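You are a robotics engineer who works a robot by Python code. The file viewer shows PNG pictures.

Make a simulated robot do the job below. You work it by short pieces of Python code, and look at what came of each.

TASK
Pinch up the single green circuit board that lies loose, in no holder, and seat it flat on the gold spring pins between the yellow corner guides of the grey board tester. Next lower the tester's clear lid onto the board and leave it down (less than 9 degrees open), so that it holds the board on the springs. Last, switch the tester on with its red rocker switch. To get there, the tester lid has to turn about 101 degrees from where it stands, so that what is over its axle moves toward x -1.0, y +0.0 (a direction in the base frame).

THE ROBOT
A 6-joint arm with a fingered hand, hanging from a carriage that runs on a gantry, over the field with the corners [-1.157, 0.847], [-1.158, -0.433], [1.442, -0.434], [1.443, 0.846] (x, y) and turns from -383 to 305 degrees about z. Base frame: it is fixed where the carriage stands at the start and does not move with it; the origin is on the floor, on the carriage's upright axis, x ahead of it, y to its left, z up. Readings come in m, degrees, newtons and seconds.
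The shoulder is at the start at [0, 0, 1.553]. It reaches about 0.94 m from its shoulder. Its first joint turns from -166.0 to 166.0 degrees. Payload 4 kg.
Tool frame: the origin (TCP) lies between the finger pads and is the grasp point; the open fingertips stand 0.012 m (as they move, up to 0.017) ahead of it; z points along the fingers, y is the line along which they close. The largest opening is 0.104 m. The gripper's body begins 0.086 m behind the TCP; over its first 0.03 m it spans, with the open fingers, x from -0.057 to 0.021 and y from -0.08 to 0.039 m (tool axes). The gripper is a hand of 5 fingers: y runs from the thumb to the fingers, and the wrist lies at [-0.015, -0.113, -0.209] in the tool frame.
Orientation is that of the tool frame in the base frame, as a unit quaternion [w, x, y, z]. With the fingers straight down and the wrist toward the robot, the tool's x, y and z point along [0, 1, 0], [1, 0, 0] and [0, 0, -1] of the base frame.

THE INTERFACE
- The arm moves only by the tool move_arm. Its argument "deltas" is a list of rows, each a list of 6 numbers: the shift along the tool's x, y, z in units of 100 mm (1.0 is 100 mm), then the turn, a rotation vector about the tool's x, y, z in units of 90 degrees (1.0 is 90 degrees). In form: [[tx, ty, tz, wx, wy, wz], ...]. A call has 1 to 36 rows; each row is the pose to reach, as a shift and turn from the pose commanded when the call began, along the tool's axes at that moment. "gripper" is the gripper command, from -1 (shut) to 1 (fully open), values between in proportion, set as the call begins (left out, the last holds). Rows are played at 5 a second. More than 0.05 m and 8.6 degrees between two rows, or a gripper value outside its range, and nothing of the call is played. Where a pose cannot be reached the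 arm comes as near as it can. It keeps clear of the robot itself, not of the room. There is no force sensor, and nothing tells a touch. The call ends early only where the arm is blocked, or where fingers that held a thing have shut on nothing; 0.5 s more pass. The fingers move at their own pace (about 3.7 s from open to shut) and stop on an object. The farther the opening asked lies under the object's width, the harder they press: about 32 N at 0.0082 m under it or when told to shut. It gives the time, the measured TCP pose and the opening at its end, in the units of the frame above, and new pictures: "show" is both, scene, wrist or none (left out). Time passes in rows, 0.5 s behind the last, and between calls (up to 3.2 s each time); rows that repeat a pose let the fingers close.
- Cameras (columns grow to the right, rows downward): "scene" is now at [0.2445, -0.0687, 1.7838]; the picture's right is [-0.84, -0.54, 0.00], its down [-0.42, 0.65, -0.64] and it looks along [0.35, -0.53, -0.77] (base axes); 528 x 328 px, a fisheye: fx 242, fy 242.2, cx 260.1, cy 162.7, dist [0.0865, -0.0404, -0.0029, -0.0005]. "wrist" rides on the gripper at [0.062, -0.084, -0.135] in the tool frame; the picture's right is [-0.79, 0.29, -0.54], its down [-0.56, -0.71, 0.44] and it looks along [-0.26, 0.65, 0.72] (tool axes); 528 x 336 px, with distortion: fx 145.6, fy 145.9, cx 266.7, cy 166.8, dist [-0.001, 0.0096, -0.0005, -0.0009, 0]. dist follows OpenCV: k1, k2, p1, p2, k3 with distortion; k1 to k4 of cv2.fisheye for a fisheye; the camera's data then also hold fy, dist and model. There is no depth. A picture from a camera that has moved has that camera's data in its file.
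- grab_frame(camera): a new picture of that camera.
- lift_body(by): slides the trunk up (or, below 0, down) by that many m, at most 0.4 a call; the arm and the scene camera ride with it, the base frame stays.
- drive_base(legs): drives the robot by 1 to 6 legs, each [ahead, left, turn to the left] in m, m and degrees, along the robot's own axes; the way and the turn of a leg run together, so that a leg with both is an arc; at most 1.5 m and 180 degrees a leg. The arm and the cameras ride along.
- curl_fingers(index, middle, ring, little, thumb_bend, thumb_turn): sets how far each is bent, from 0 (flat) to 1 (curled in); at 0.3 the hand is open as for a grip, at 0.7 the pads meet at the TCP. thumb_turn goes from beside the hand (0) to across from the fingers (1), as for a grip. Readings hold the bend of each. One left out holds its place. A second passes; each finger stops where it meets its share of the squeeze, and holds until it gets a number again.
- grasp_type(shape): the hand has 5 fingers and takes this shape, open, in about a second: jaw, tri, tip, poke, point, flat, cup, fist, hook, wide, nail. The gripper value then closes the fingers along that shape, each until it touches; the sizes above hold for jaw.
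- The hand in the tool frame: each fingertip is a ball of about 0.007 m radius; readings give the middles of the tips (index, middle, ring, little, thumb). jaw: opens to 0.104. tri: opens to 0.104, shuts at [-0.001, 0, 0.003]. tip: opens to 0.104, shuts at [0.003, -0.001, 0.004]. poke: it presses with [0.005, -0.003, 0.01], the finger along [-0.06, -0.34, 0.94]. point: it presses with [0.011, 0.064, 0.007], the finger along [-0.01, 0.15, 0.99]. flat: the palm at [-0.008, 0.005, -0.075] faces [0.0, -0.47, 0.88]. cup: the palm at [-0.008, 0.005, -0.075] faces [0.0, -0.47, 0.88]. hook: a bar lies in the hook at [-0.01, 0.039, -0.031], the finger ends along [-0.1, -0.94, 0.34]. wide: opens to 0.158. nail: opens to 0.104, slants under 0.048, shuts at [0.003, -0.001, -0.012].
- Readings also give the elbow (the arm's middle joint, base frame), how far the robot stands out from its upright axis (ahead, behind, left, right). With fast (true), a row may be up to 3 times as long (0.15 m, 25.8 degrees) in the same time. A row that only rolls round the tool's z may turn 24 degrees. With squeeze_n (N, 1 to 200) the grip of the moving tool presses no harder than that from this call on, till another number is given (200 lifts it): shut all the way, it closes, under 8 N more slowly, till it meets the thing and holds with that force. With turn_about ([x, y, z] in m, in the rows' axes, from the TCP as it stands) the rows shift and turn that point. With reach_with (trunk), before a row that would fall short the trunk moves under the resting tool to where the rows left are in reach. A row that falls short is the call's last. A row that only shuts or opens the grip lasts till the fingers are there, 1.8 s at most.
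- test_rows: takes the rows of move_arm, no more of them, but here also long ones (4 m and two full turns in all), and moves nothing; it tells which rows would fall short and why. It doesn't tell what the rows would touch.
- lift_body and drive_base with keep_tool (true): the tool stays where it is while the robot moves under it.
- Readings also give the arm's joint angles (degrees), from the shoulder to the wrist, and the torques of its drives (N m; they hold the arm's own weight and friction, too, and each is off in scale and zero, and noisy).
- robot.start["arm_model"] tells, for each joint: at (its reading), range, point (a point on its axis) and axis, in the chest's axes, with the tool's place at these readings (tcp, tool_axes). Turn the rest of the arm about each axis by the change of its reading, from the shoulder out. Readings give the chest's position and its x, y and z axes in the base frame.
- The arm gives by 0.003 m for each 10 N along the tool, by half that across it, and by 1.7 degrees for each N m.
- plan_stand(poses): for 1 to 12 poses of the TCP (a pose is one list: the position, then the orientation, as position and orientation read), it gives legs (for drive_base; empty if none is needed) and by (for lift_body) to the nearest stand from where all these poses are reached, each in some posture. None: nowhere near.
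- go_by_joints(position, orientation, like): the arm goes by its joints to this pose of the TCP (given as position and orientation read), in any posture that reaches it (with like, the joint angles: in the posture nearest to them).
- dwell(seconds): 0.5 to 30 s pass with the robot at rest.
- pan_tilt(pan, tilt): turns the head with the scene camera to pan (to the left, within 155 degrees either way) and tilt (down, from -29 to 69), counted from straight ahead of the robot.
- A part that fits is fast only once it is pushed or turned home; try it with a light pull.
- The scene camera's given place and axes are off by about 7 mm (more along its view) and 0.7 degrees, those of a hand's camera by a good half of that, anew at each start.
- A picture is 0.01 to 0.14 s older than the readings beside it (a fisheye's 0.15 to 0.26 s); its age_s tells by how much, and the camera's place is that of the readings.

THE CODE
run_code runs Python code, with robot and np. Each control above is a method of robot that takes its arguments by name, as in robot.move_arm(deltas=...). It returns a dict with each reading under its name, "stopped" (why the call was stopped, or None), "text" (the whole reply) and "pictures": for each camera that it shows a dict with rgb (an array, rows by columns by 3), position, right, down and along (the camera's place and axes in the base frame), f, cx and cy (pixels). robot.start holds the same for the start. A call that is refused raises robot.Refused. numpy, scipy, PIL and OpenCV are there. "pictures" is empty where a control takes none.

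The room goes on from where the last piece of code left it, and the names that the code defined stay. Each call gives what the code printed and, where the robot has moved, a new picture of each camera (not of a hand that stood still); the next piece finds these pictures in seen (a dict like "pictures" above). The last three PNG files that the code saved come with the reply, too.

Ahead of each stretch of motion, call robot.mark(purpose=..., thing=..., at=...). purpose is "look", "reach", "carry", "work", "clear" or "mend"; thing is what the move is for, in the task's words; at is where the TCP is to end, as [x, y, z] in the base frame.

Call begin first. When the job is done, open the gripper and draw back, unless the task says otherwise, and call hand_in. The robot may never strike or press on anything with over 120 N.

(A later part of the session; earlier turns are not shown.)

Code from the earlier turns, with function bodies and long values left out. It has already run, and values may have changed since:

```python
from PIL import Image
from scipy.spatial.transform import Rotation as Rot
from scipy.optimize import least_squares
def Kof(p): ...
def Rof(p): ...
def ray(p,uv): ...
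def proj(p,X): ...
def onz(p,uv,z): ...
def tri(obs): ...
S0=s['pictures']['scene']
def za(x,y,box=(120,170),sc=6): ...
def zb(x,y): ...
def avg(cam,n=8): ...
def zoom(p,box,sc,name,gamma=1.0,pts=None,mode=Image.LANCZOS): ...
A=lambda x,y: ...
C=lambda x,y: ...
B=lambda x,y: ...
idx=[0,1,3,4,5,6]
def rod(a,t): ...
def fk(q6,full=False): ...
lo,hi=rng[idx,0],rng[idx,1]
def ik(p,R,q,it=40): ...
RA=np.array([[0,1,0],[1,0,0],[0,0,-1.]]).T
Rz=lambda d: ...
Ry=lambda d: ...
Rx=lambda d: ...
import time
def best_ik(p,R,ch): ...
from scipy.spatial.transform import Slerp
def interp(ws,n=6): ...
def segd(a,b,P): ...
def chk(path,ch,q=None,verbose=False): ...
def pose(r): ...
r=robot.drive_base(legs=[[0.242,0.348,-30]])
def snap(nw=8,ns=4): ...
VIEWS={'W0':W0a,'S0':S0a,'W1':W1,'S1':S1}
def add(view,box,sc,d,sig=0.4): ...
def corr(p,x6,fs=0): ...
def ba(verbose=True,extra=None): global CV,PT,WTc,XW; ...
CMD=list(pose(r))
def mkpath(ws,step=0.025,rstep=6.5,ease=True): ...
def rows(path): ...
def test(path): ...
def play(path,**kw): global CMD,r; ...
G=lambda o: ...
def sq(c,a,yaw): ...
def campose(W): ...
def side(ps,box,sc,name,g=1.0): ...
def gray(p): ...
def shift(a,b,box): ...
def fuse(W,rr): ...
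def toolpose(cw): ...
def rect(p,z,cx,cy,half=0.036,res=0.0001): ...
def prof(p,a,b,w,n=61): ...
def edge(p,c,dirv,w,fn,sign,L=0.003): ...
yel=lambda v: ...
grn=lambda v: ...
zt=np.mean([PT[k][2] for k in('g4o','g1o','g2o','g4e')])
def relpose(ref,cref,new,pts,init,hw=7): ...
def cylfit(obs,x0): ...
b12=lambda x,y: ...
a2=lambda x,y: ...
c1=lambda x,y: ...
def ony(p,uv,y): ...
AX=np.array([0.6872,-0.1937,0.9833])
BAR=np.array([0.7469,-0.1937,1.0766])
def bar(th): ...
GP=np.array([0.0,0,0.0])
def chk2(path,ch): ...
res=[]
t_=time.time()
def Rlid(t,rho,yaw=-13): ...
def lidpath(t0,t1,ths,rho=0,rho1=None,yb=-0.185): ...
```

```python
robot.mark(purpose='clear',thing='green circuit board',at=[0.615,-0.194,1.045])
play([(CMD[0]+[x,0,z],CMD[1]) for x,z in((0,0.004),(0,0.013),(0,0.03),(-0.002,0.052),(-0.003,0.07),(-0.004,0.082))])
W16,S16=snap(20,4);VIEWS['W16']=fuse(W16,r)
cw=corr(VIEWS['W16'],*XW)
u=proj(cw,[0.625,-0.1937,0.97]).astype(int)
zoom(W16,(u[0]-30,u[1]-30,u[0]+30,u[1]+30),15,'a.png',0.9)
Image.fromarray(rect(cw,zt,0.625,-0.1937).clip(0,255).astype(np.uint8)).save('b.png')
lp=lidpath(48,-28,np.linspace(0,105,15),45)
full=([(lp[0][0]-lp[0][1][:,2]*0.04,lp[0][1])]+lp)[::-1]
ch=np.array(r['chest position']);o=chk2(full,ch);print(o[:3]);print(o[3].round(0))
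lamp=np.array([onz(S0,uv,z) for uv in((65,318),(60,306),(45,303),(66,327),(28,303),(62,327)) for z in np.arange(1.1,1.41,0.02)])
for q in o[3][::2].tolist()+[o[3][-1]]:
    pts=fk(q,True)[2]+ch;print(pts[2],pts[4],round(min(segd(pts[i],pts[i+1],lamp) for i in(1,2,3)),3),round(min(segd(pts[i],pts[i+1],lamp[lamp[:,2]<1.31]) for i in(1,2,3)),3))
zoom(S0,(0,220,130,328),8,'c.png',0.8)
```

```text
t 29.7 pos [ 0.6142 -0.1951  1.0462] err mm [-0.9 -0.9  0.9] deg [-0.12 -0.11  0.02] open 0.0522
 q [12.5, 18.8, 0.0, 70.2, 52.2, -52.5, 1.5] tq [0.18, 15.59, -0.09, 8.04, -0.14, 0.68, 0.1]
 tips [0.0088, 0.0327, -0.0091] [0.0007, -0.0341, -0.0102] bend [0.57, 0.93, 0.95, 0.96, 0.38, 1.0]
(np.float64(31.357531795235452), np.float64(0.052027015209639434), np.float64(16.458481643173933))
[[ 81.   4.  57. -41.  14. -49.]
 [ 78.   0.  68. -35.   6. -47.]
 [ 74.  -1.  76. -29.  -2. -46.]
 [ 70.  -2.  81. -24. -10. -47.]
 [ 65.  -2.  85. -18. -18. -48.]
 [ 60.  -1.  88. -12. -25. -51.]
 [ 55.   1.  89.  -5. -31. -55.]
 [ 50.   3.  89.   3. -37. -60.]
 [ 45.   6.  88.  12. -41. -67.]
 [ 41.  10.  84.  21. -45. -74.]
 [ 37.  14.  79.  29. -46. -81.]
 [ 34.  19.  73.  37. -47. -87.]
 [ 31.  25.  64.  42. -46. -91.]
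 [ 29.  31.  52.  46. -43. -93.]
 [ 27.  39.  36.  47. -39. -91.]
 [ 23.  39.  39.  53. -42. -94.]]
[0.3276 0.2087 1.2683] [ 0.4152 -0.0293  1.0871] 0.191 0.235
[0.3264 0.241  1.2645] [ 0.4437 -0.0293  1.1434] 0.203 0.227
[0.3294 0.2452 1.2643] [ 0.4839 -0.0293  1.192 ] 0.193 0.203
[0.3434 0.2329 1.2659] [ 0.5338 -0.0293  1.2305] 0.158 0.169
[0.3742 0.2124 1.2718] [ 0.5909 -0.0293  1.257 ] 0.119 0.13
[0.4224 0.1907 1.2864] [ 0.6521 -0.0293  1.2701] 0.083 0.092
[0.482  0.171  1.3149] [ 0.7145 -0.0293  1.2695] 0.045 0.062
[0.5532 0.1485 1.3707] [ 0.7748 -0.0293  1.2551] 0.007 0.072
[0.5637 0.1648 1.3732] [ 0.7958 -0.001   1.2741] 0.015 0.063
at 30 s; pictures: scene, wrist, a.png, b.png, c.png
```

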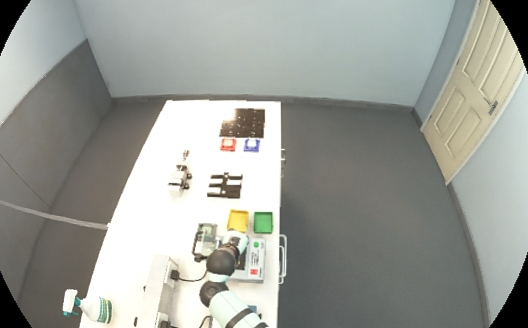

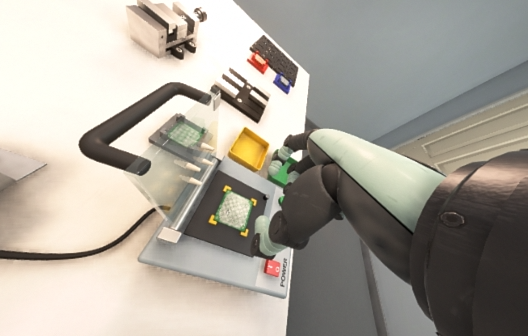

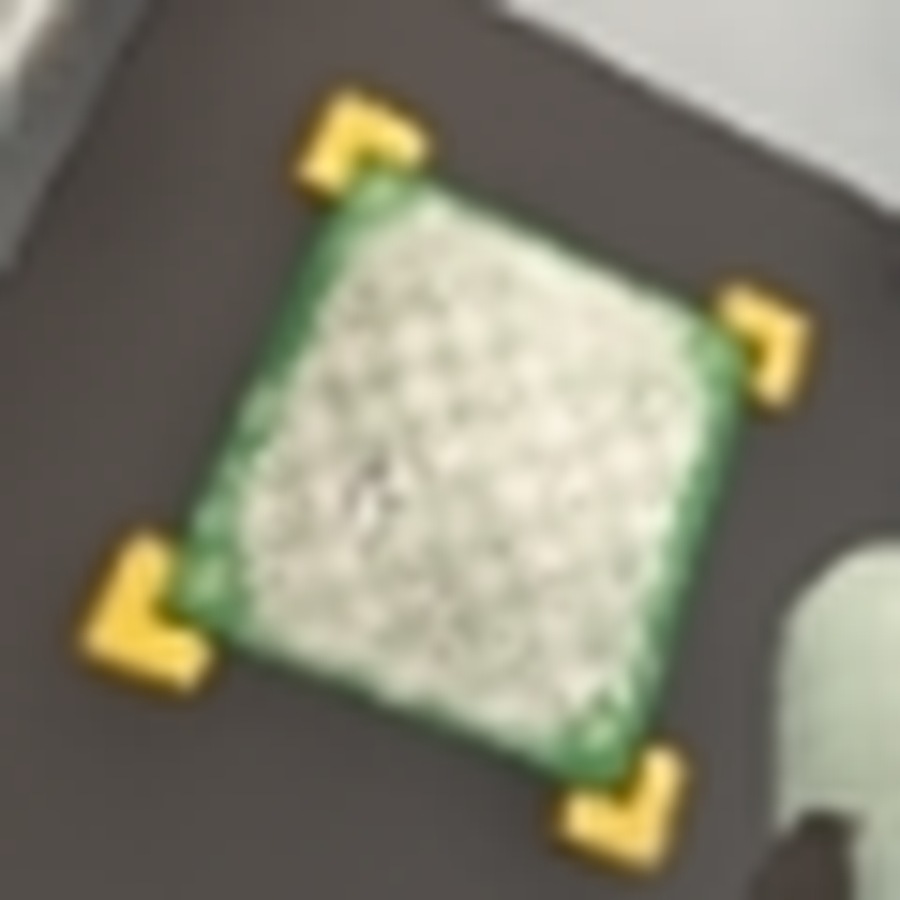

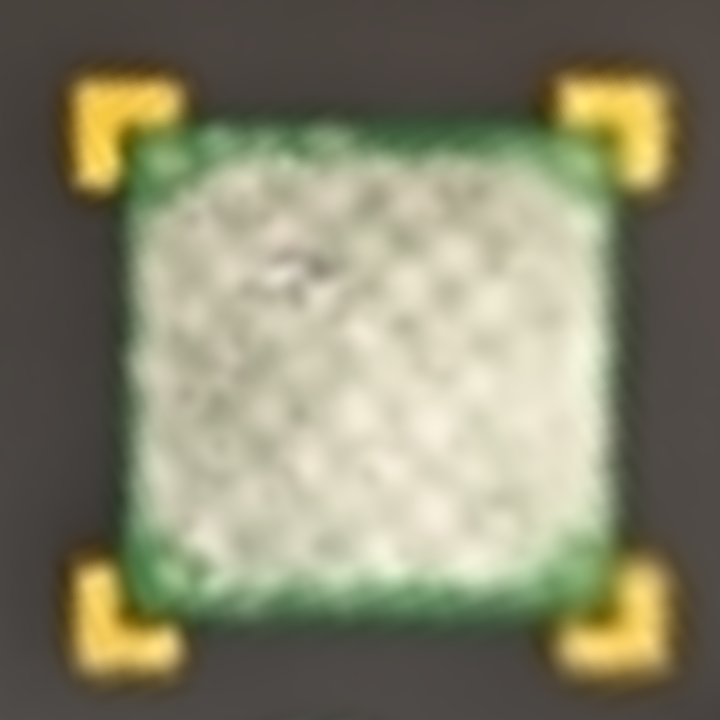

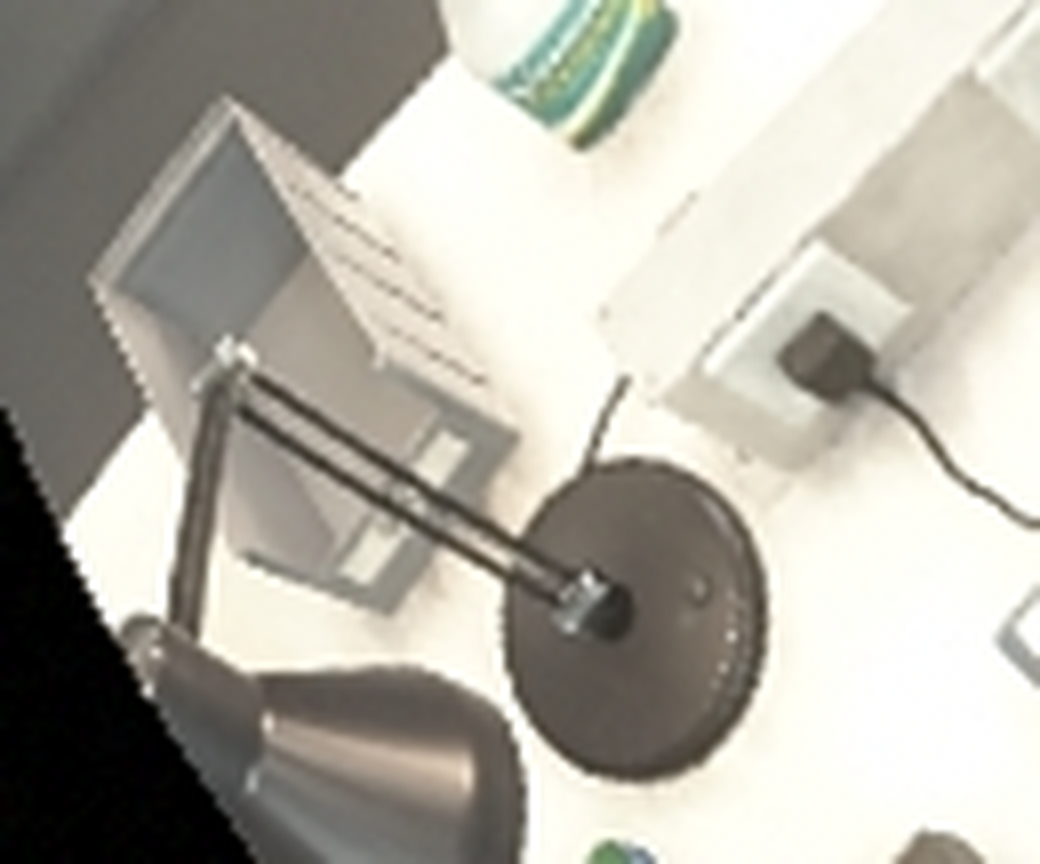

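```python
robot.mark(purpose='look',thing='desk lamp beside the way to the lid',at=list(map(float,CMD[0])))
rr=robot.pan_tilt(pan=5,tilt=69)
S17=avg('scene',4);print({k:v for k,v in S17.items() if k!='rgb'})
zoom(S17,(100,140,420,328),4,'a.png',1.0)
```

```text
{'position': array([0.5468, 0.1432, 1.8489]), 'right': array([-0.4218, -0.9067,  0.    ]), 'down': array([-0.845 ,  0.3931, -0.3627]), 'along': array([ 0.3288, -0.153 , -0.9319]), 'f': 242.0, 'cx': 260.1, 'cy': 162.7, 'fy': 242.2, 'dist': array([ 0.0865, -0.0404, -0.0029, -0.0005]), 'model': 'fisheye', 'age_s': 0.189, 'sd': np.float64(0.5707781413615334)}
at 31 s; pictures: scene, wrist, a.png
```

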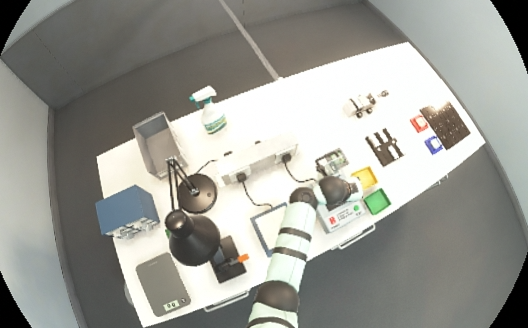

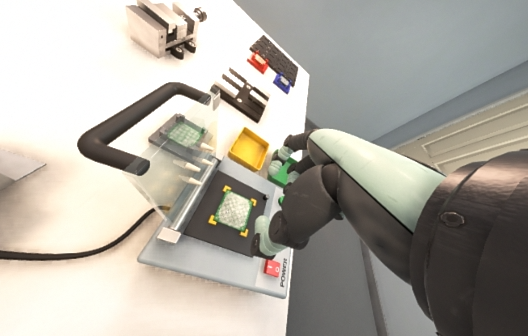

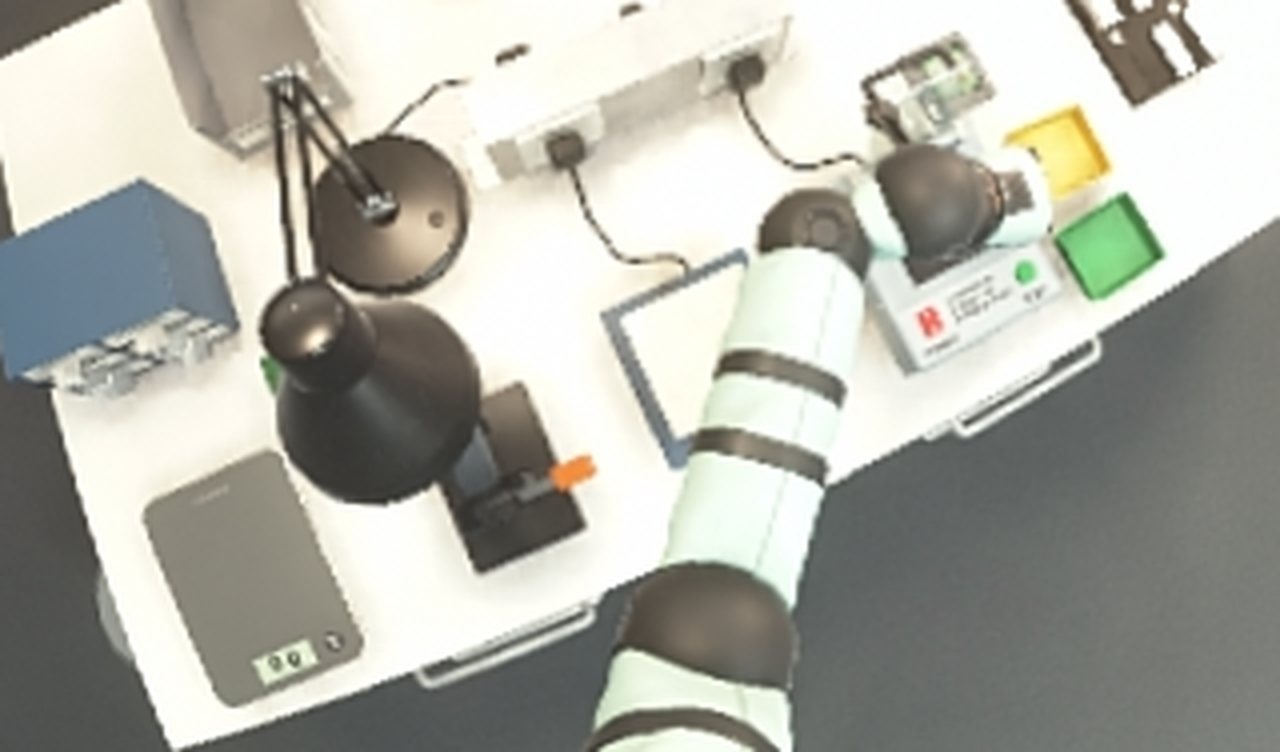

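```python
top,e=tri([(S0,za(140,645,(0,220),8)),(S17,za(299,311,(100,140),4))]);neck,e2=tri([(S0,za(235,755,(0,220),8)),(S17,za(327,343,(100,140),4))]);print(top,e,neck,e2)
ax=(neck-top)/np.linalg.norm(neck-top)
for L in(0.12,0.15,0.18,0.21):
    cc=top+ax*L;print(L,cc,(proj(S17,cc)+.5-[100,140])*4,(proj(S0,cc)+.5-[0,220])*8)
rim=[(478,370),(470,430),(430,485),(380,503),(320,485),(450,330)]
lamp=np.array([onz(S17,za(x,y,(100,140),4),z) for x,y in rim for z in np.arange(neck[2]-0.12,neck[2]-0.03,0.02)]);print(lamp[::5])
Rg=Rlid(48,45);pg=bar(0);pg[1]=-0.185
ppre=pg-Rg[:,2]*0.028
sl=Slerp([0,1],Rot.from_matrix([CMD[1],Rg]))
ws=[([0.645,-0.185,1.115],sl(0.25).as_matrix()),([0.705,-0.172,1.145],sl(0.58).as_matrix()),([0.757,-0.163,1.128],sl(0.88).as_matrix()),(ppre,Rg)]
path=mkpath(ws,0.028,7.5)
HS=np.array([[0.008,0.022,0.004,.008],[0.011,0.059,0.004,.008],[0.01,0.05,-0.03,.012],[0.011,0.03,-0.07,.014],[0,-0.022,0.003,.009],[0,-0.035,-0.018,.013],[0,-0.042,-0.045,.015],[0,-0.035,-0.08,.022],[-0.01,0.03,-0.033,.011],[-0.01,0.005,-0.035,.009],[-0.028,0.025,-0.04,.011],[-0.047,0.02,-0.05,.01],[-0.047,0.025,-0.085,.013],[-0.042,-0.03,-0.11,.017],[0.064,-0.09,-0.143,.02],[0.03,-0.085,-0.15,.012],[-0.015,-0.07,-0.153,.04],[-0.015,-0.113,-0.209,.045]])
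n_=np.array([0.966,0,-0.259]);u_=np.array([0.259,0,0.966])
LID=np.array([[0.7195,y,1.0946]-u_*a-n_*b for y in np.linspace(-0.245,-0.142,20) for a in np.linspace(0,0.11,20) for b in(0,0.006)]+[[0.7469,y,1.0766]+0.005*(np.cos(t)*n_+np.sin(t)*u_) for y in np.linspace(-0.238,-0.149,25) for t in np.arange(0,6.28,0.78)]+[[0.7469,y+0.005*np.cos(t),1.0766]-n_*b+0.005*np.sin(t)*u_ for y in(-0.233,-0.154) for b in np.linspace(0,0.03,8) for t in np.arange(0,6.28,0.78)])
q=np.array(r['joint angles'])[idx]
for p,R in path:
    P=HS[:,:3]@R.T+p;d=np.linalg.norm(P[:,None]-LID[None],axis=2).min(1)-HS[:,3]
    q,e,sv=ik(p-ch,R,q);pts=fk(q,True)[2]+ch
    print(p,'lid',d.min().round(3),d.argmin(),'lamp',round(min(segd(pts[i],pts[i+1],lamp) for i in(1,2,3)),3),q.round(0),round(e,4))
print(test(path))
```

```text
[0.6954 0.2796 1.3306] [array([-0.4,  1.9]), array([ 1.4, -1.9])] [0.6787 0.2872 1.2887] [array([ 0.1, -0.6]), array([-0.4,  0.6])]
0.12 [0.6516 0.2995 1.2207] [355.1528 403.1055] [391.4824 877.6613]
0.15 [0.6407 0.3045 1.1932] [365.7782 423.3526] [451.9461 922.9197]
0.18 [0.6297 0.3094 1.1657] [375.725  442.0866] [510.7851 964.9571]
0.21 [0.6188 0.3144 1.1383] [385.0489 459.4581] [ 567.9029 1003.9828]
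[[0.6475 0.2225 1.1687]
 [0.6114 0.2439 1.1687]
 [0.5874 0.2844 1.1687]
 [0.5892 0.322  1.1687]
 [0.6165 0.3576 1.1687]
 [0.6815 0.23   1.1687]]
[ 0.6188 -0.1928  1.0587] lid 0.065 1 lamp 0.165 [ 41.  20.  71.  56. -53.  -6.] 0.0
[ 0.6229 -0.1914  1.0719] lid 0.061 1 lamp 0.163 [ 40.  21.  72.  59. -54. -13.] 0.0
[ 0.6276 -0.1899  1.0849] lid 0.056 1 lamp 0.16 [ 39.  22.  73.  62. -54. -21.] 0.0
[ 0.6331 -0.1883  1.0972] lid 0.05 1 lamp 0.158 [ 38.  23.  73.  65. -55. -28.] 0.0
[ 0.6394 -0.1865  1.1082] lid 0.043 1 lamp 0.156 [ 37.  25.  73.  68. -55. -36.] 0.0
[ 0.6468 -0.1845  1.1167] lid 0.033 1 lamp 0.153 [ 36.  26.  73.  70. -54. -42.] 0.0
[ 0.6557 -0.1823  1.1243] lid 0.024 1 lamp 0.15 [ 34.  27.  72.  71. -54. -49.] 0.0
[ 0.6663 -0.1799  1.1316] lid 0.018 1 lamp 0.148 [ 33.  29.  70.  72. -54. -55.] 0.0
[ 0.678  -0.1774  1.138 ] lid 0.018 1 lamp 0.146 [ 31.  30.  69.  72. -53. -62.] 0.0
[ 0.6901 -0.1749  1.1426] lid 0.024 1 lamp 0.143 [ 30.  32.  66.  72. -52. -67.] 0.0
[ 0.7018 -0.1726  1.1449] lid 0.029 0 lamp 0.141 [ 29.  33.  64.  71. -52. -72.] 0.0
[ 0.7133 -0.1704  1.1446] lid 0.03 0 lamp 0.139 [ 28.  34.  61.  69. -51. -76.] 0.0
[ 0.7255 -0.1681  1.1429] lid 0.033 0 lamp 0.137 [ 26.  35.  58.  67. -50. -79.] 0.0
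[ 0.7371 -0.1659  1.14  ] lid 0.035 0 lamp 0.135 [ 26.  36.  55.  65. -49. -82.] 0.0
[ 0.7465 -0.1643  1.1364] lid 0.033 0 lamp 0.134 [ 25.  37.  52.  63. -48. -85.] 0.0
[ 0.7533 -0.1633  1.1322] lid 0.031 0 lamp 0.133 [ 24.  38.  49.  61. -47. -88.] 0.0
[ 0.7571 -0.163   1.1278] lid 0.028 0 lamp 0.132 [ 24.  38.  48.  60. -46. -91.] 0.0
[ 0.7594 -0.1633  1.1187] lid 0.022 0 lamp 0.129 [ 24.  38.  45.  57. -45. -92.] 0.0
[ 0.761  -0.1641  1.1049] lid 0.015 0 lamp 0.127 [ 24.  38.  42.  54. -43. -93.] 0.0
[ 0.7616 -0.1652  1.0898] lid 0.012 4 lamp 0.125 [ 24.  39.  38.  51. -41. -93.] 0.0
every row is in reach
fingertips at the last pose, as now bent (base frame): [[0.788, -0.158, 1.07], [0.787, -0.138, 1.122], [0.794, -0.143, 1.139], [0.802, -0.149, 1.153], [0.741, -0.153, 1.116]]
at 31 s; pictures: scene, wrist
```

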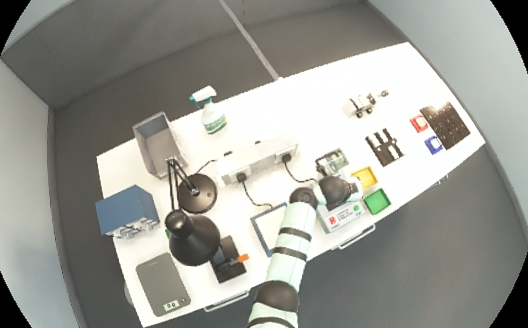

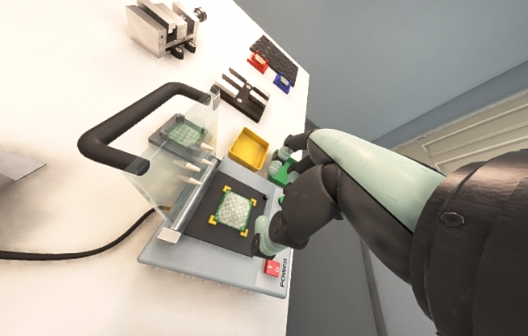

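```python
robot.mark(purpose='reach',thing="handle of the tester's clear lid",at=list(map(float,pg)))
r=robot.grasp_type(shape='tip');print(r['fingertips'],r['position'])
play(path,gripper=G(0.026),squeeze_n=8)
print(r['chest position'],r['fingertips'])
W18,S18=snap(12,3);VIEWS['W18']=fuse(W18,r);cw=corr(VIEWS['W18'],*XW)
p,R=VIEWS['W18']['tcp'];tips=np.array(r['fingertips'])@R.T+p;print(p,tips[[0,4]])
zoom(W18,(200,110,370,290),6,'a.png',1.0,proj(cw,np.r_[tips[[0,4]],[[0.7469,y,1.0766] for y in(-0.154,-0.17,-0.185,-0.21,-0.233)],[[0.7195,-0.1435,1.0946]],[PT[k] for k in('O','padFL','padBL','hingeL','plate')]]))
```

```text
[[0.011, 0.0569, 0.0036], [-0.0099, -0.0042, -0.0477], [-0.026, -0.0079, -0.0559], [-0.0427, -0.0104, -0.0616], [-0.0003, -0.0584, 0.0013]] [0.6144, -0.1949, 1.0462]
t 36.9 pos [ 0.7612 -0.1649  1.0918] err mm [-0.4  0.3  2. ] deg [ 0.01  0.05 -0.08] open 0.0249
 q [-5.7, 38.4, 0.0, 39.2, 51.6, -41.8, -93.5] tq [0.39, 19.79, -0.3, 7.8, 0.22, 0.64, 0.16]
 tips [0.007, 0.0187, 0.003] [-0.0003, -0.021, 0.0031] bend [0.61, 0.93, 0.95, 0.96, 0.61, 1.0]
[0.3186, 0.2687, 1.6412] [[0.007, 0.0187, 0.003], [-0.0099, -0.0042, -0.0477], [-0.026, -0.0079, -0.0559], [-0.0426, -0.0096, -0.0617], [-0.0003, -0.021, 0.0031]]
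[ 0.761  -0.1647  1.0914] [[ 0.7713 -0.165   1.074 ]
 [ 0.7433 -0.1637  1.1031]]
at 37 s; pictures: scene, wrist, a.png
```

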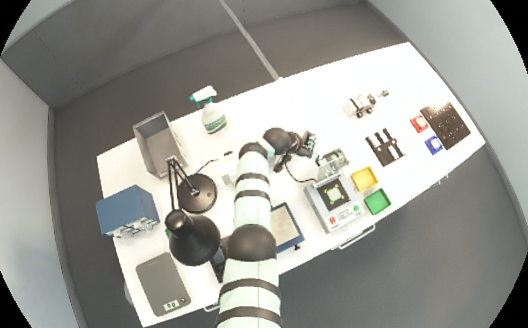

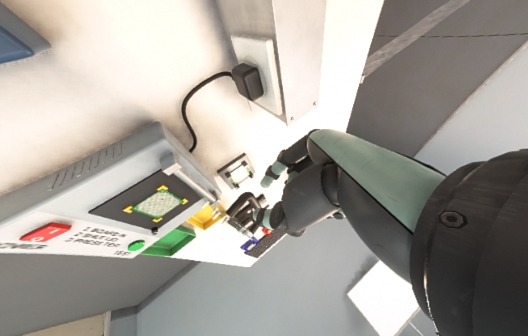

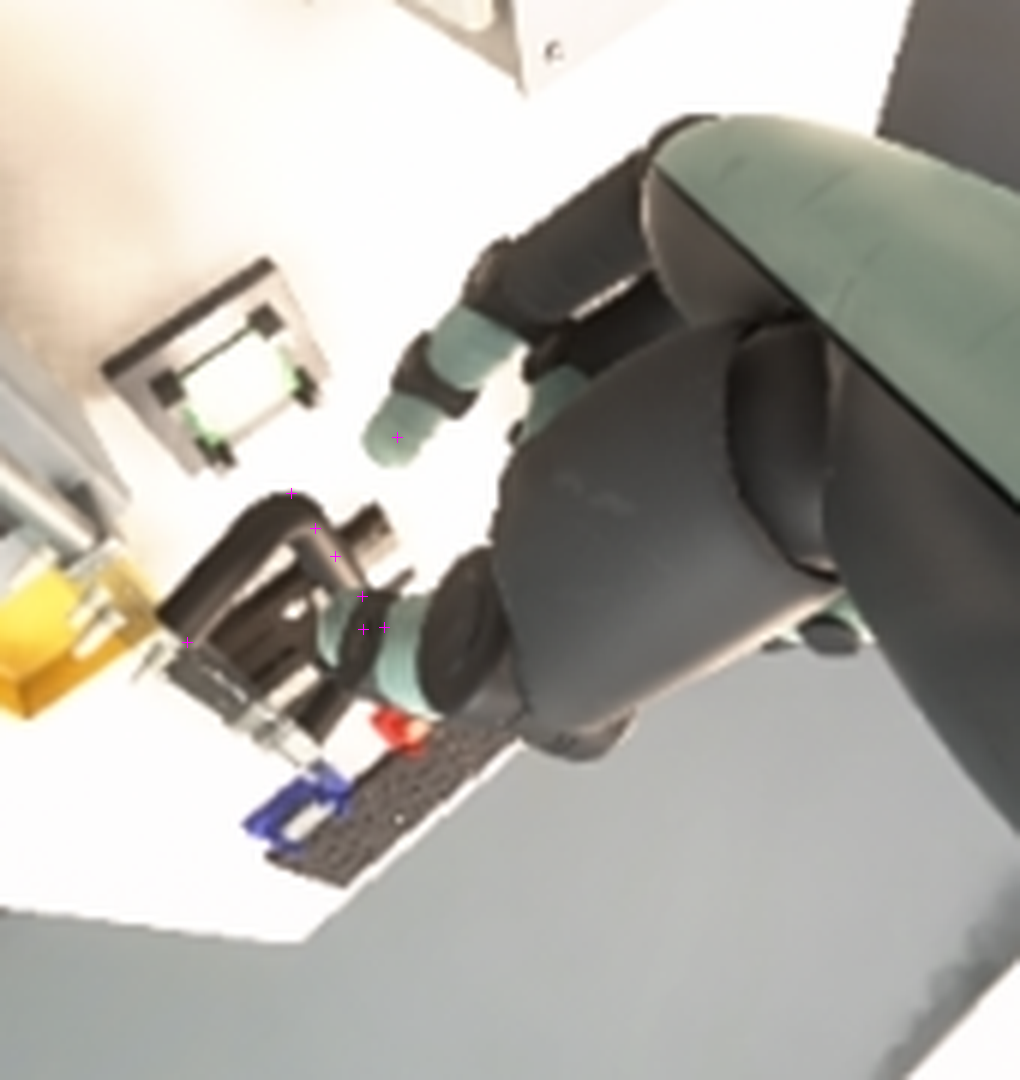

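```python
CV['W18']=cw;CV['W16']=corr(VIEWS['W16'],*XW)
w18=lambda x,y:('W18',za(x,y,(200,110),6))
o=cylfit([b12(300,33),b12(480,17),b12(380,149),b12(550,93),a2(466,0),a2(507,0),a2(505,58),a2(550,55),c1(99,260),c1(123,260),w18(326,516),w18(362,570),w18(296,552),w18(316,584)],[0.746,1.076,0.005]);print(o)
BAR=np.array([o[0][0],-0.1937,o[0][1]])
GP=np.array([0.003,-0.0005,0.001])
OFF=np.array([0.0,0.0,0.0008])   # measured minus commanded
pg,Rg=lidpath(48,-28,[0],45)[0];pg=pg-OFF;print(pg)
play([(CMD[0]+(pg-CMD[0])*a,Rg) for a in(0.15,0.42,0.7,0.9,1)])
Wt=avg('wrist',6);zoom(Wt,(220,140,320,240),8,'b.png',1.0)
play([(CMD[0],CMD[1])],gripper=-1,squeeze_n=8)
W19,S19=snap(8,2);zoom(W19,(220,140,320,240),8,'a.png',1.0)
```

```text
(array([0.7458, 1.0774, 0.0045]), array([ 0.8,  0.9, -0. , -0.3, -0.1, -2.2, -0.1, -1.5, -0.5, -0.4, -0.3, -0.2,  0.3,  1.2]))
[ 0.7478 -0.1864  1.0787]
t 38.3 pos [ 0.7475 -0.1881  1.0799] err mm [-0.3 -1.7  1.2] deg [ 0.11 -0.21 -0.29] open 0.0249
 q [-2.6, 38.4, 0.0, 36.9, 47.5, -39.8, -91.8] tq [-0.18, 20.04, 0.19, 7.91, 0.25, 0.7, 0.11]
 tips [0.007, 0.0187, 0.003] [-0.0003, -0.021, 0.0031] bend [0.61, 0.93, 0.95, 0.96, 0.61, 1.0]
t 40.0 pos [ 0.7469 -0.1873  1.0794] err mm [-0.9 -0.9  0.7] deg [ 0.09 -0.08 -0.15] open 0.0053
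 q [-2.6, 38.4, 0.0, 36.8, 47.5, -39.7, -91.7] tq [-1.9, 21.27, -0.18, 8.1, -0.54, 0.85, 0.15]
 tips [0.0067, 0.0069, 0.0041] [-0.0007, -0.0104, 0.0034] bend [0.7, 0.97, 0.99, 0.99, 0.68, 1.0]
at 40 s; pictures: scene, wrist, b.png, a.png
```

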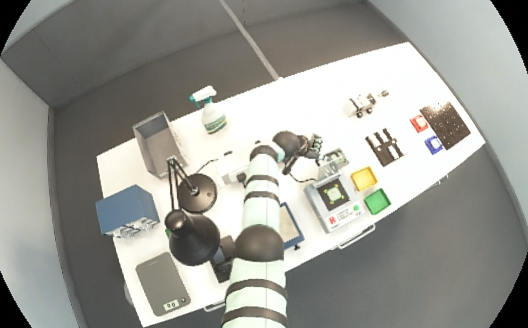

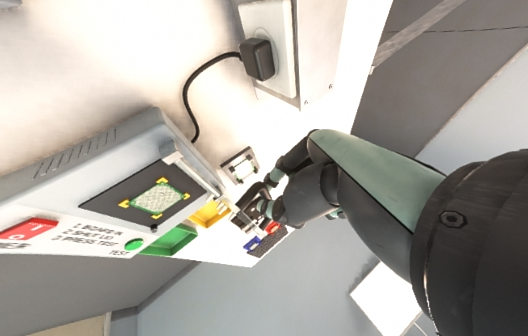

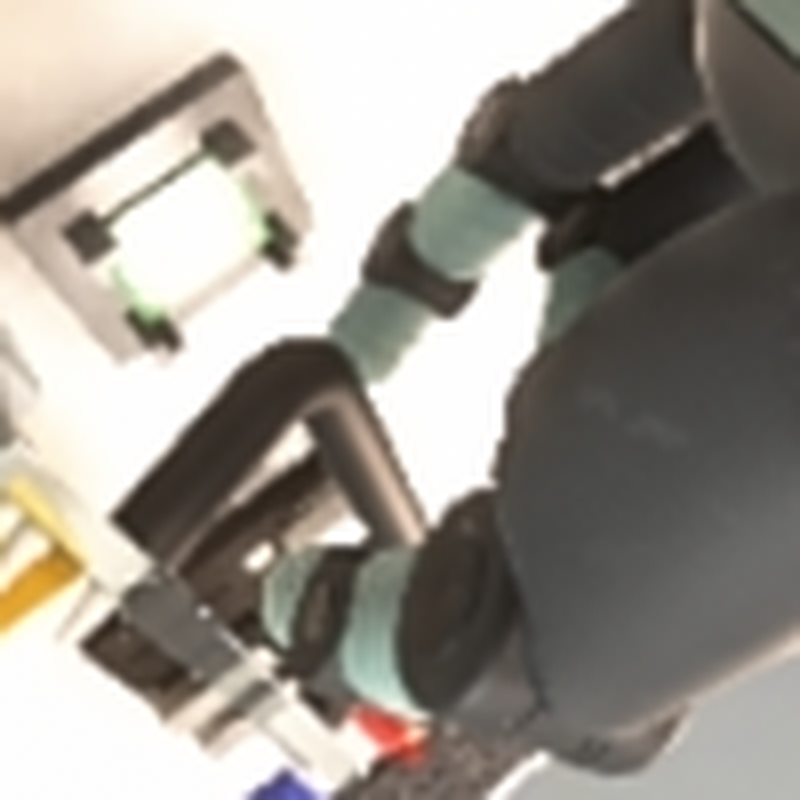

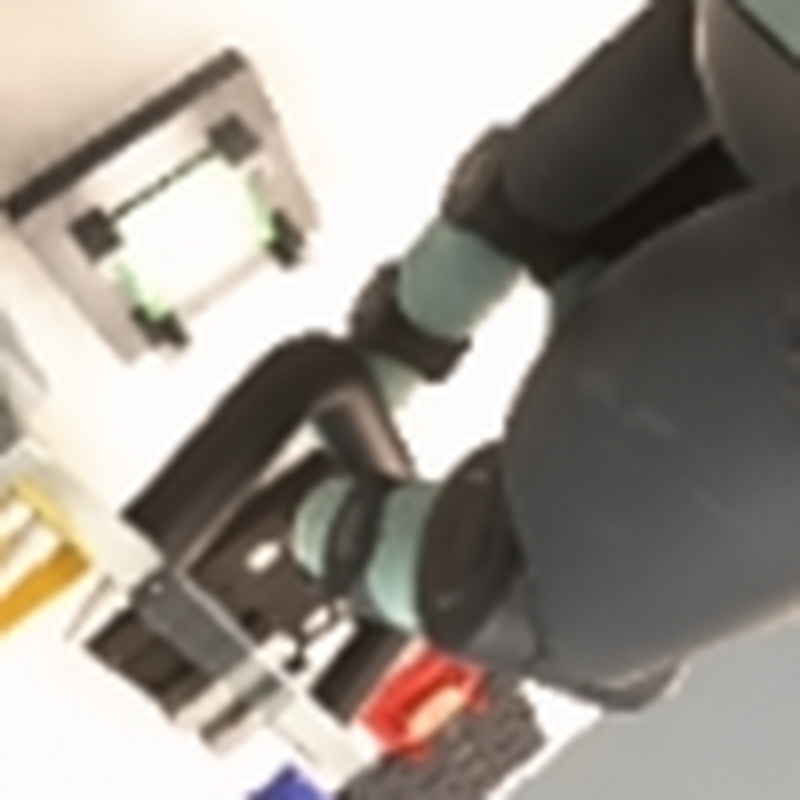

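```python
def lp_(ths): return [(p-OFF,R) for p,R in lidpath(48,-28,ths,45)]
robot.mark(purpose='work',thing="tester's clear lid",at=list(map(float,lp_([104])[0][0])))
ths=[1.5,5,10,16,22,28,34,40,46,52,58,64,70,75,79.5,83,85]
print(test(lp_(ths+[90,95,100,105])))
play(lp_(ths))
W20,S20=snap(10,3);VIEWS['W20']=fuse(W20,r);cw=corr(VIEWS['W20'],*XW)
def lidpts_(th):
    P=np.array([[BAR[0],y,BAR[2]] for y in(-0.156,-0.17,-0.233)]+[[0.7195,-0.1435,1.0946],[0.7143,-0.1435,1.0963],[0.6857,-0.1805,1.035],[0.693,-0.1805,1.0593],[0.6857,-0.207,1.035],[0.693,-0.207,1.0593]])
    return (P-AX)@Ry(-th).T+AX
zoom(W20,(150,90,340,270),6,'a.png',1.0,proj(cw,np.r_[lidpts_(85),[PT[k] for k in('O','padFL','padBL','hingeL','g4o')]]))
```

```text
every row is in reach
fingertips at the last pose, as now bent (base frame): [[0.589, -0.186, 1.016], [0.554, -0.155, 1.053], [0.54, -0.16, 1.065], [0.529, -0.167, 1.075], [0.571, -0.188, 1.01]]
t 43.8 pos [ 0.5981 -0.1856  1.0536] err mm [0.4 0.8 1.8] deg [ 0.03 -0.44  0.11] open 0.0033
 q [42.4, -2.0, 0.0, 80.1, -27.0, -7.7, -46.0] tq [1.37, 9.21, -0.26, 9.65, 0.03, 1.54, 0.13]
 tips [0.0054, 0.0079, 0.0045] [0.0005, -0.0095, 0.003] bend [0.69, 1.0, 1.0, 1.0, 0.69, 1.0]
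at 44 s; pictures: scene, wrist, a.png
```

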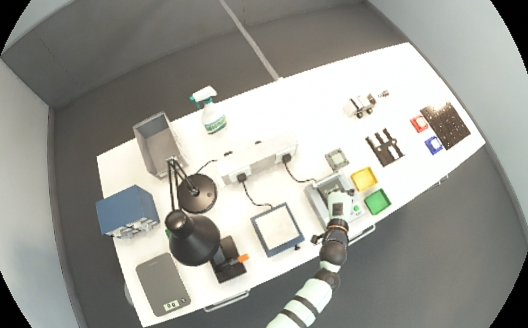

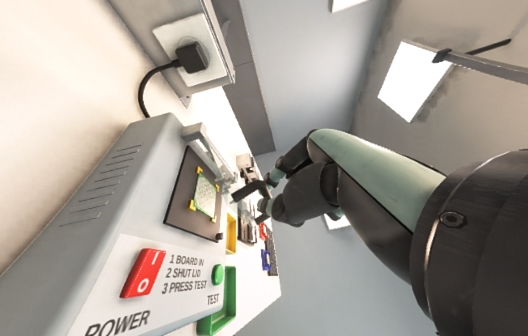

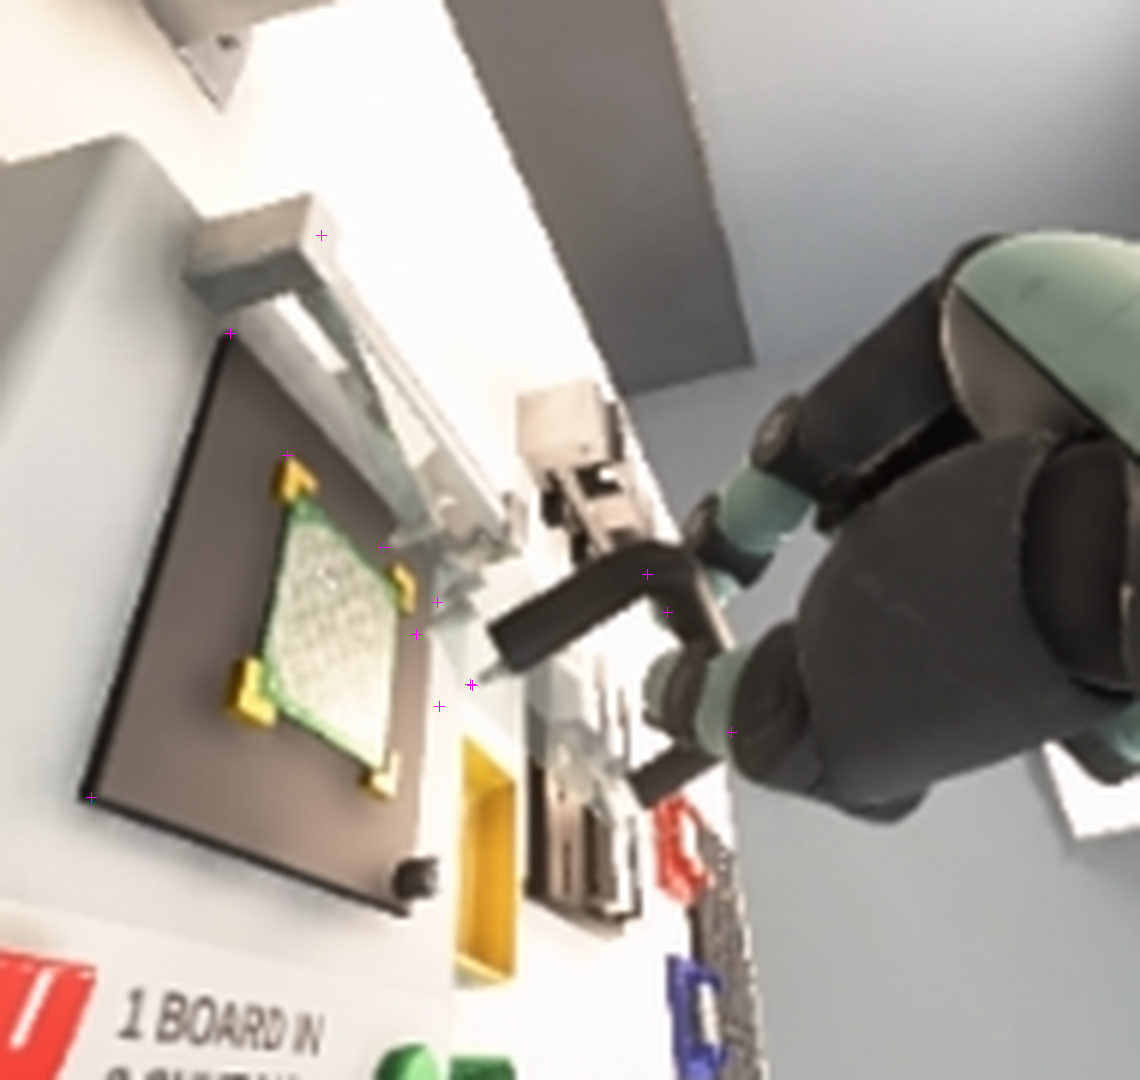

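```python
play(lp_([87,91,95,99,102,104,105]))
W21,S21=snap(12,3);VIEWS['W21']=fuse(W21,r);cw=corr(VIEWS['W21'],*XW)
zoom(W21,(170,90,340,270),6,'a.png',1.0,proj(cw,np.r_[lidpts_(105),[PT[k] for k in('O','padFL','padBL','hingeL','g4o')]]))
zoom(W21,(185,135,275,255),9,'b.png',1.0)
```

```text
t 45.4 pos [ 0.5814 -0.1871  1.0201] err mm [ 1.8 -0.7  2.9] deg [ 0.32 -0.38 -0.17] open 0.003
 q [52.0, 3.1, 0.0, 58.4, -40.9, 14.0, -48.4] tq [1.86, 9.16, -0.18, 7.67, -0.45, 1.55, 0.01]
 tips [0.0055, 0.0067, 0.0036] [-0.0001, -0.0082, 0.0032] bend [0.7, 1.0, 1.0, 1.0, 0.69, 1.0]
at 45 s; pictures: scene, wrist, a.png, b.png
```

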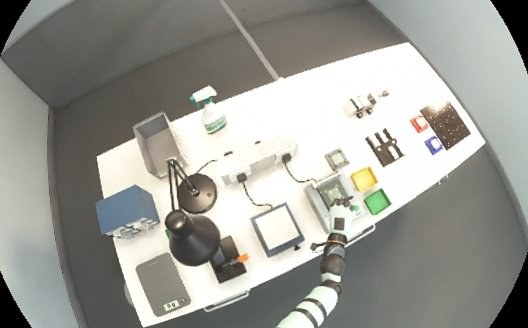

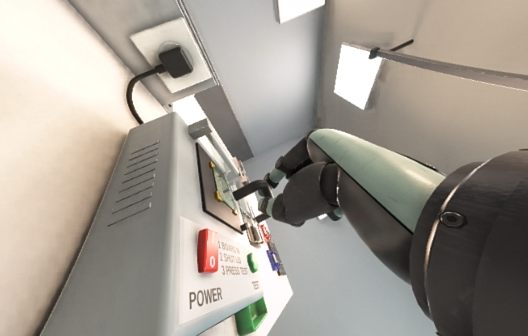

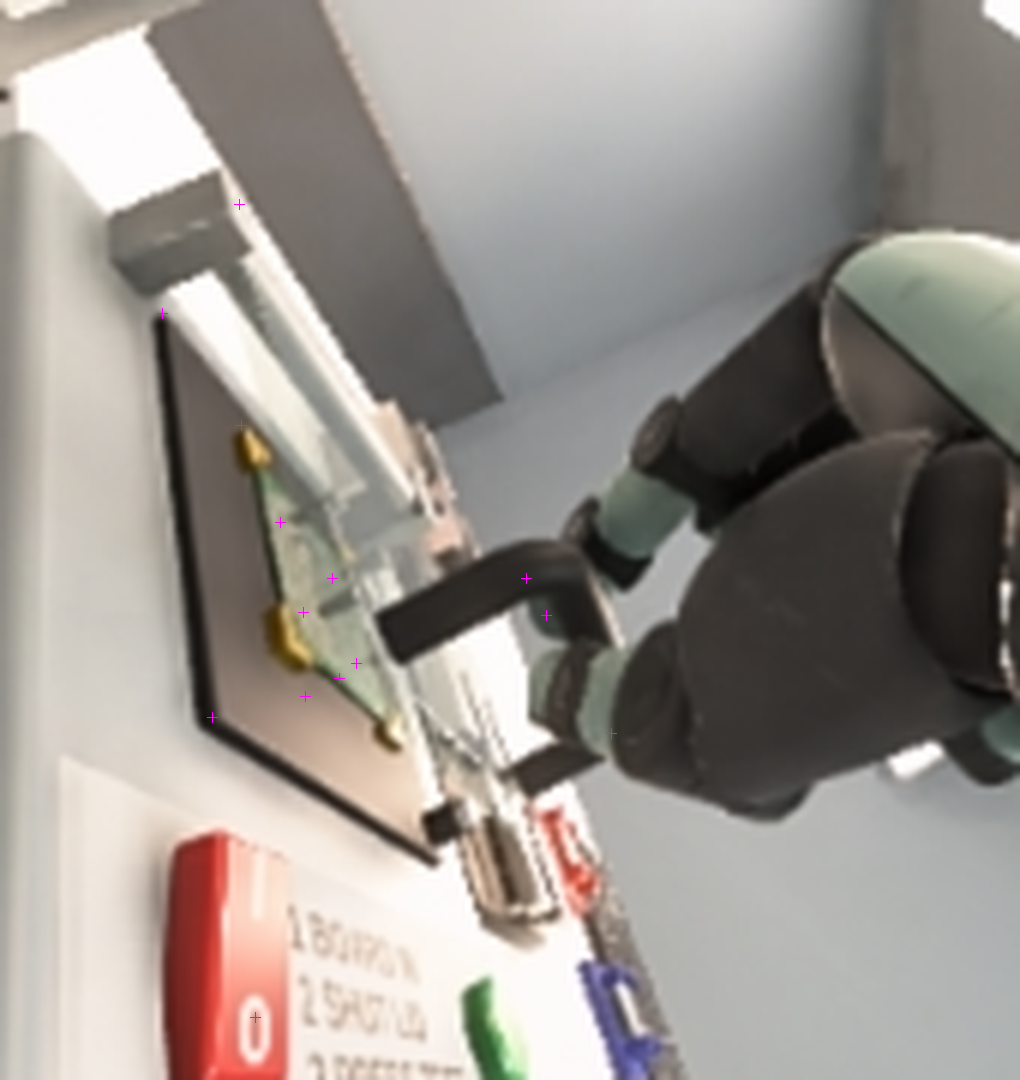

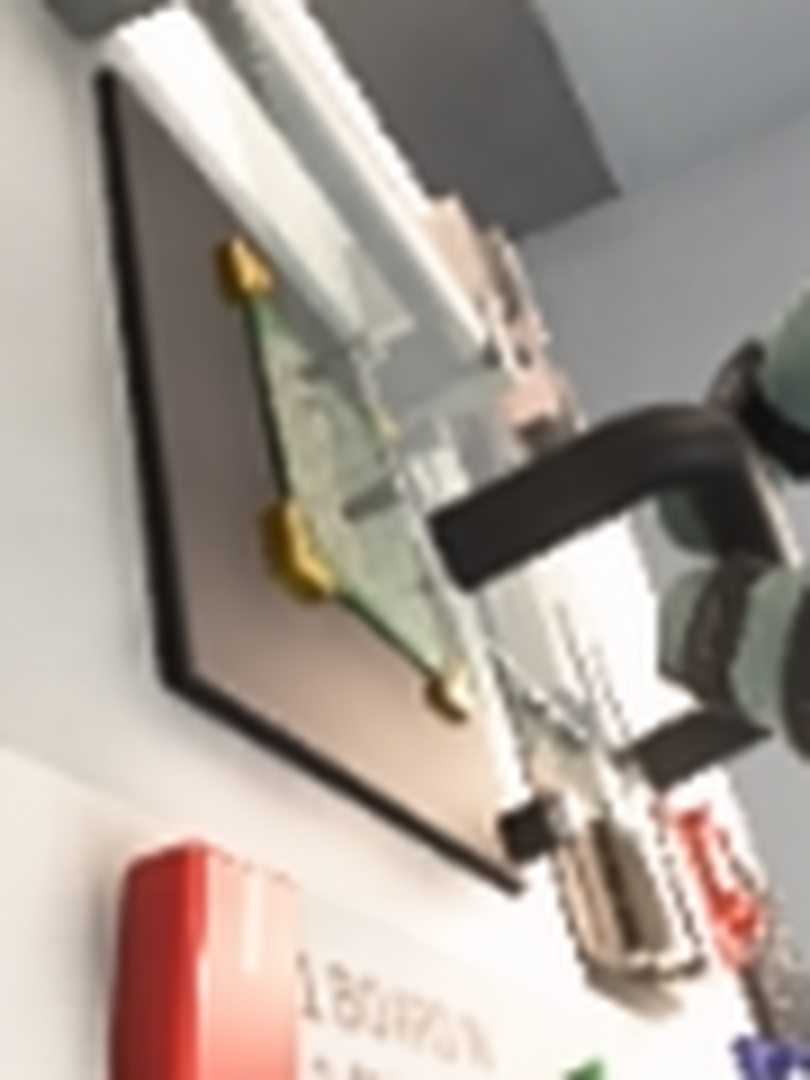

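```python
def refine(cw,obs):
    X=[PT[k] for k in obs];uv=np.array(list(obs.values()))
    o=least_squares(lambda x:np.r_[((proj(corr(cw,x),X)-uv)/0.5).ravel(),x[:3]/0.001,x[3:]/0.003],np.zeros(6),loss='soft_l1',x_scale=0.001)
    print('refine',o.x,(o.fun[:-6]*.5).round(1));return corr(cw,o.x)
Z=lambda x,y:za(x,y,(185,135),9)
CV['W21']=refine(cw,{'padBL':Z(108,68),'padFL':Z(187,672),'padFR':Z(528,884),'O':za(254,1030,(170,90),6),'g2o':Z(468,712)})
for nm,uv,y in(('post foot L',Z(447,553),-0.156),('post foot R',Z(633,770),-0.2315),('bar corner',Z(690,448),-0.157),('peg front L',Z(345,515),-0.1805),('peg rear L',Z(300,372),-0.1805)):
    print(nm,ony(CV['W21'],uv,y))
print('open foot',ony(CV['W12'],za(486,275,(0,0),3),-0.156),ony(CV['W12'],za(729,112,(0,0),3),-0.2315))
play([(CMD[0]+np.array([0.0008,0,-0.0045])*a,CMD[1]) for a in(0.4,0.8,1)])
W22,S22=snap(12,3);VIEWS['W22']=fuse(W22,r)
zoom(W22,(185,135,275,255),9,'b.png',1.0)
```

```text
refine [-0.0001 -0.0004  0.0007 -0.0004 -0.0002  0.0002] [ 0.1 -0.2 -0.4  0.5 -0.5  0.3  0.2 -1.   0.8  0.1]
post foot L [ 0.5825 -0.156   0.9909]
post foot R [ 0.5807 -0.2315  0.99  ]
bar corner [ 0.5821 -0.157   1.0198]
peg front L [ 0.6108 -0.1805  0.9726]
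peg rear L [ 0.6382 -0.1805  0.9708]
open foot [ 0.7195 -0.156   1.0825] [ 0.7171 -0.2315  1.086 ]
t 46.3 pos [ 0.581  -0.1866  1.0148] err mm [ 0.6 -0.2  2.1] deg [ 0.09 -0.03 -0.37] open 0.003
 q [52.0, 3.7, 0.0, 56.5, -40.9, 14.9, -49.4] tq [0.33, 10.08, 0.12, 7.38, -0.67, 1.22, 0.07]
 tips [0.0055, 0.0061, 0.0034] [-0.0017, -0.0082, 0.0031] bend [0.7, 1.0, 1.0, 1.0, 0.69, 1.0]
at 46 s; pictures: scene, wrist, b.png
```

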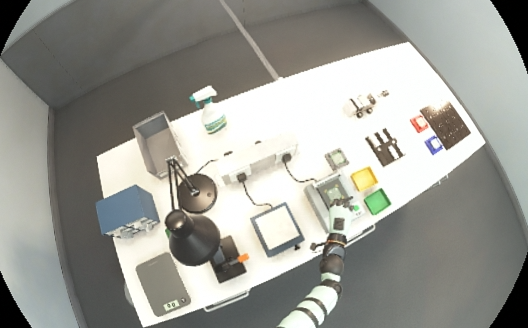

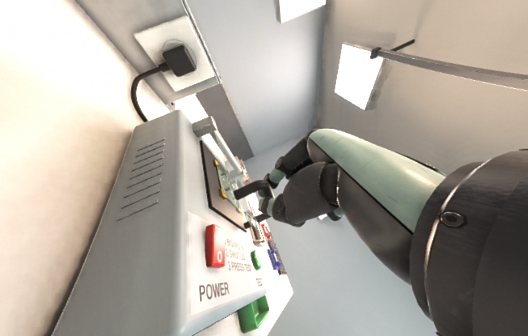

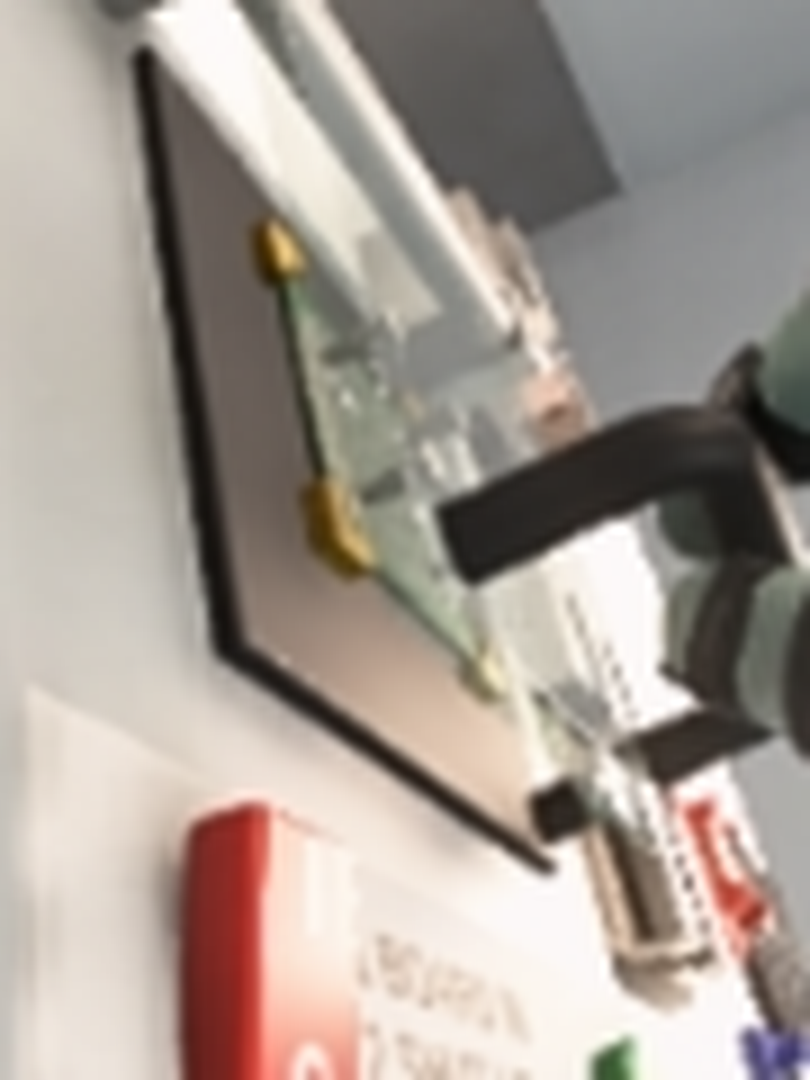

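```python
CV['W22']=refine(corr(VIEWS['W22'],*XW),{'padBL':Z(147,47),'padFL':Z(243,642),'padFR':Z(560,868)})
for nm,uv,y in(('post foot L',Z(455,548),-0.156),('post foot R',Z(635,768),-0.2315),('peg front L',Z(364,499),-0.1805),('peg rear L',Z(324,360),-0.1805)):
    print(nm,ony(CV['W22'],uv,y))
CV['W20']=corr(VIEWS['W20'],*XW)
c13=lambda x,y:(CV['W13'],za(x,y,(165,130),6));w5=lambda x,y:(CV['W5'],za(x,y,(150,0),7))
print('I mark',tri([c13(897,849),w5(829,656),(CV['W21'],Z(252,915))]))
print('top back left',tri([c13(868,897),w5(784,652),(CV['W21'],Z(200,845))]))
print('top back right',tri([c13(880,783),w5(820,617),(CV['W21'],Z(298,882))]))
print('front left',tri([c13(950,930),w5(886,770)]),PT['O'])
zoom(W21,(185,220,235,285),14,'a.png',1.0);zoom(W20,(110,238,180,305),12,'b.png',1.0)
```

```text
refine [-0.0007 -0.0001  0.0002  0.0005 -0.0004  0.0014] [ 0.6 -0.  -0.2  0.2 -0.4 -0.3]
post foot L [ 0.5821 -0.156   0.9858]
post foot R [ 0.5801 -0.2315  0.9845]
peg front L [ 0.6113 -0.1805  0.9694]
peg rear L [ 0.6379 -0.1805  0.9683]
I mark (array([ 0.5473, -0.1389,  0.9721]), [array([0.5, 0. ]), array([-0.7,  0.1]), array([0.3, 0.3])])
top back left (array([ 0.5529, -0.1315,  0.9715]), [array([ 0.9, -0.7]), array([-0. ,  0.5]), array([-0.9, -1.1])])
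top back right (array([ 0.552 , -0.1477,  0.9723]), [array([0.5, 0. ]), array([-0.6, -0.1]), array([0.1, 0.4])])
front left (array([ 0.5288, -0.1307,  0.9673]), [array([ 0.4, -0.1]), array([-0.4,  0.1])]) [ 0.5326 -0.139   0.9693]
at 46 s; pictures: a.png, b.png
```

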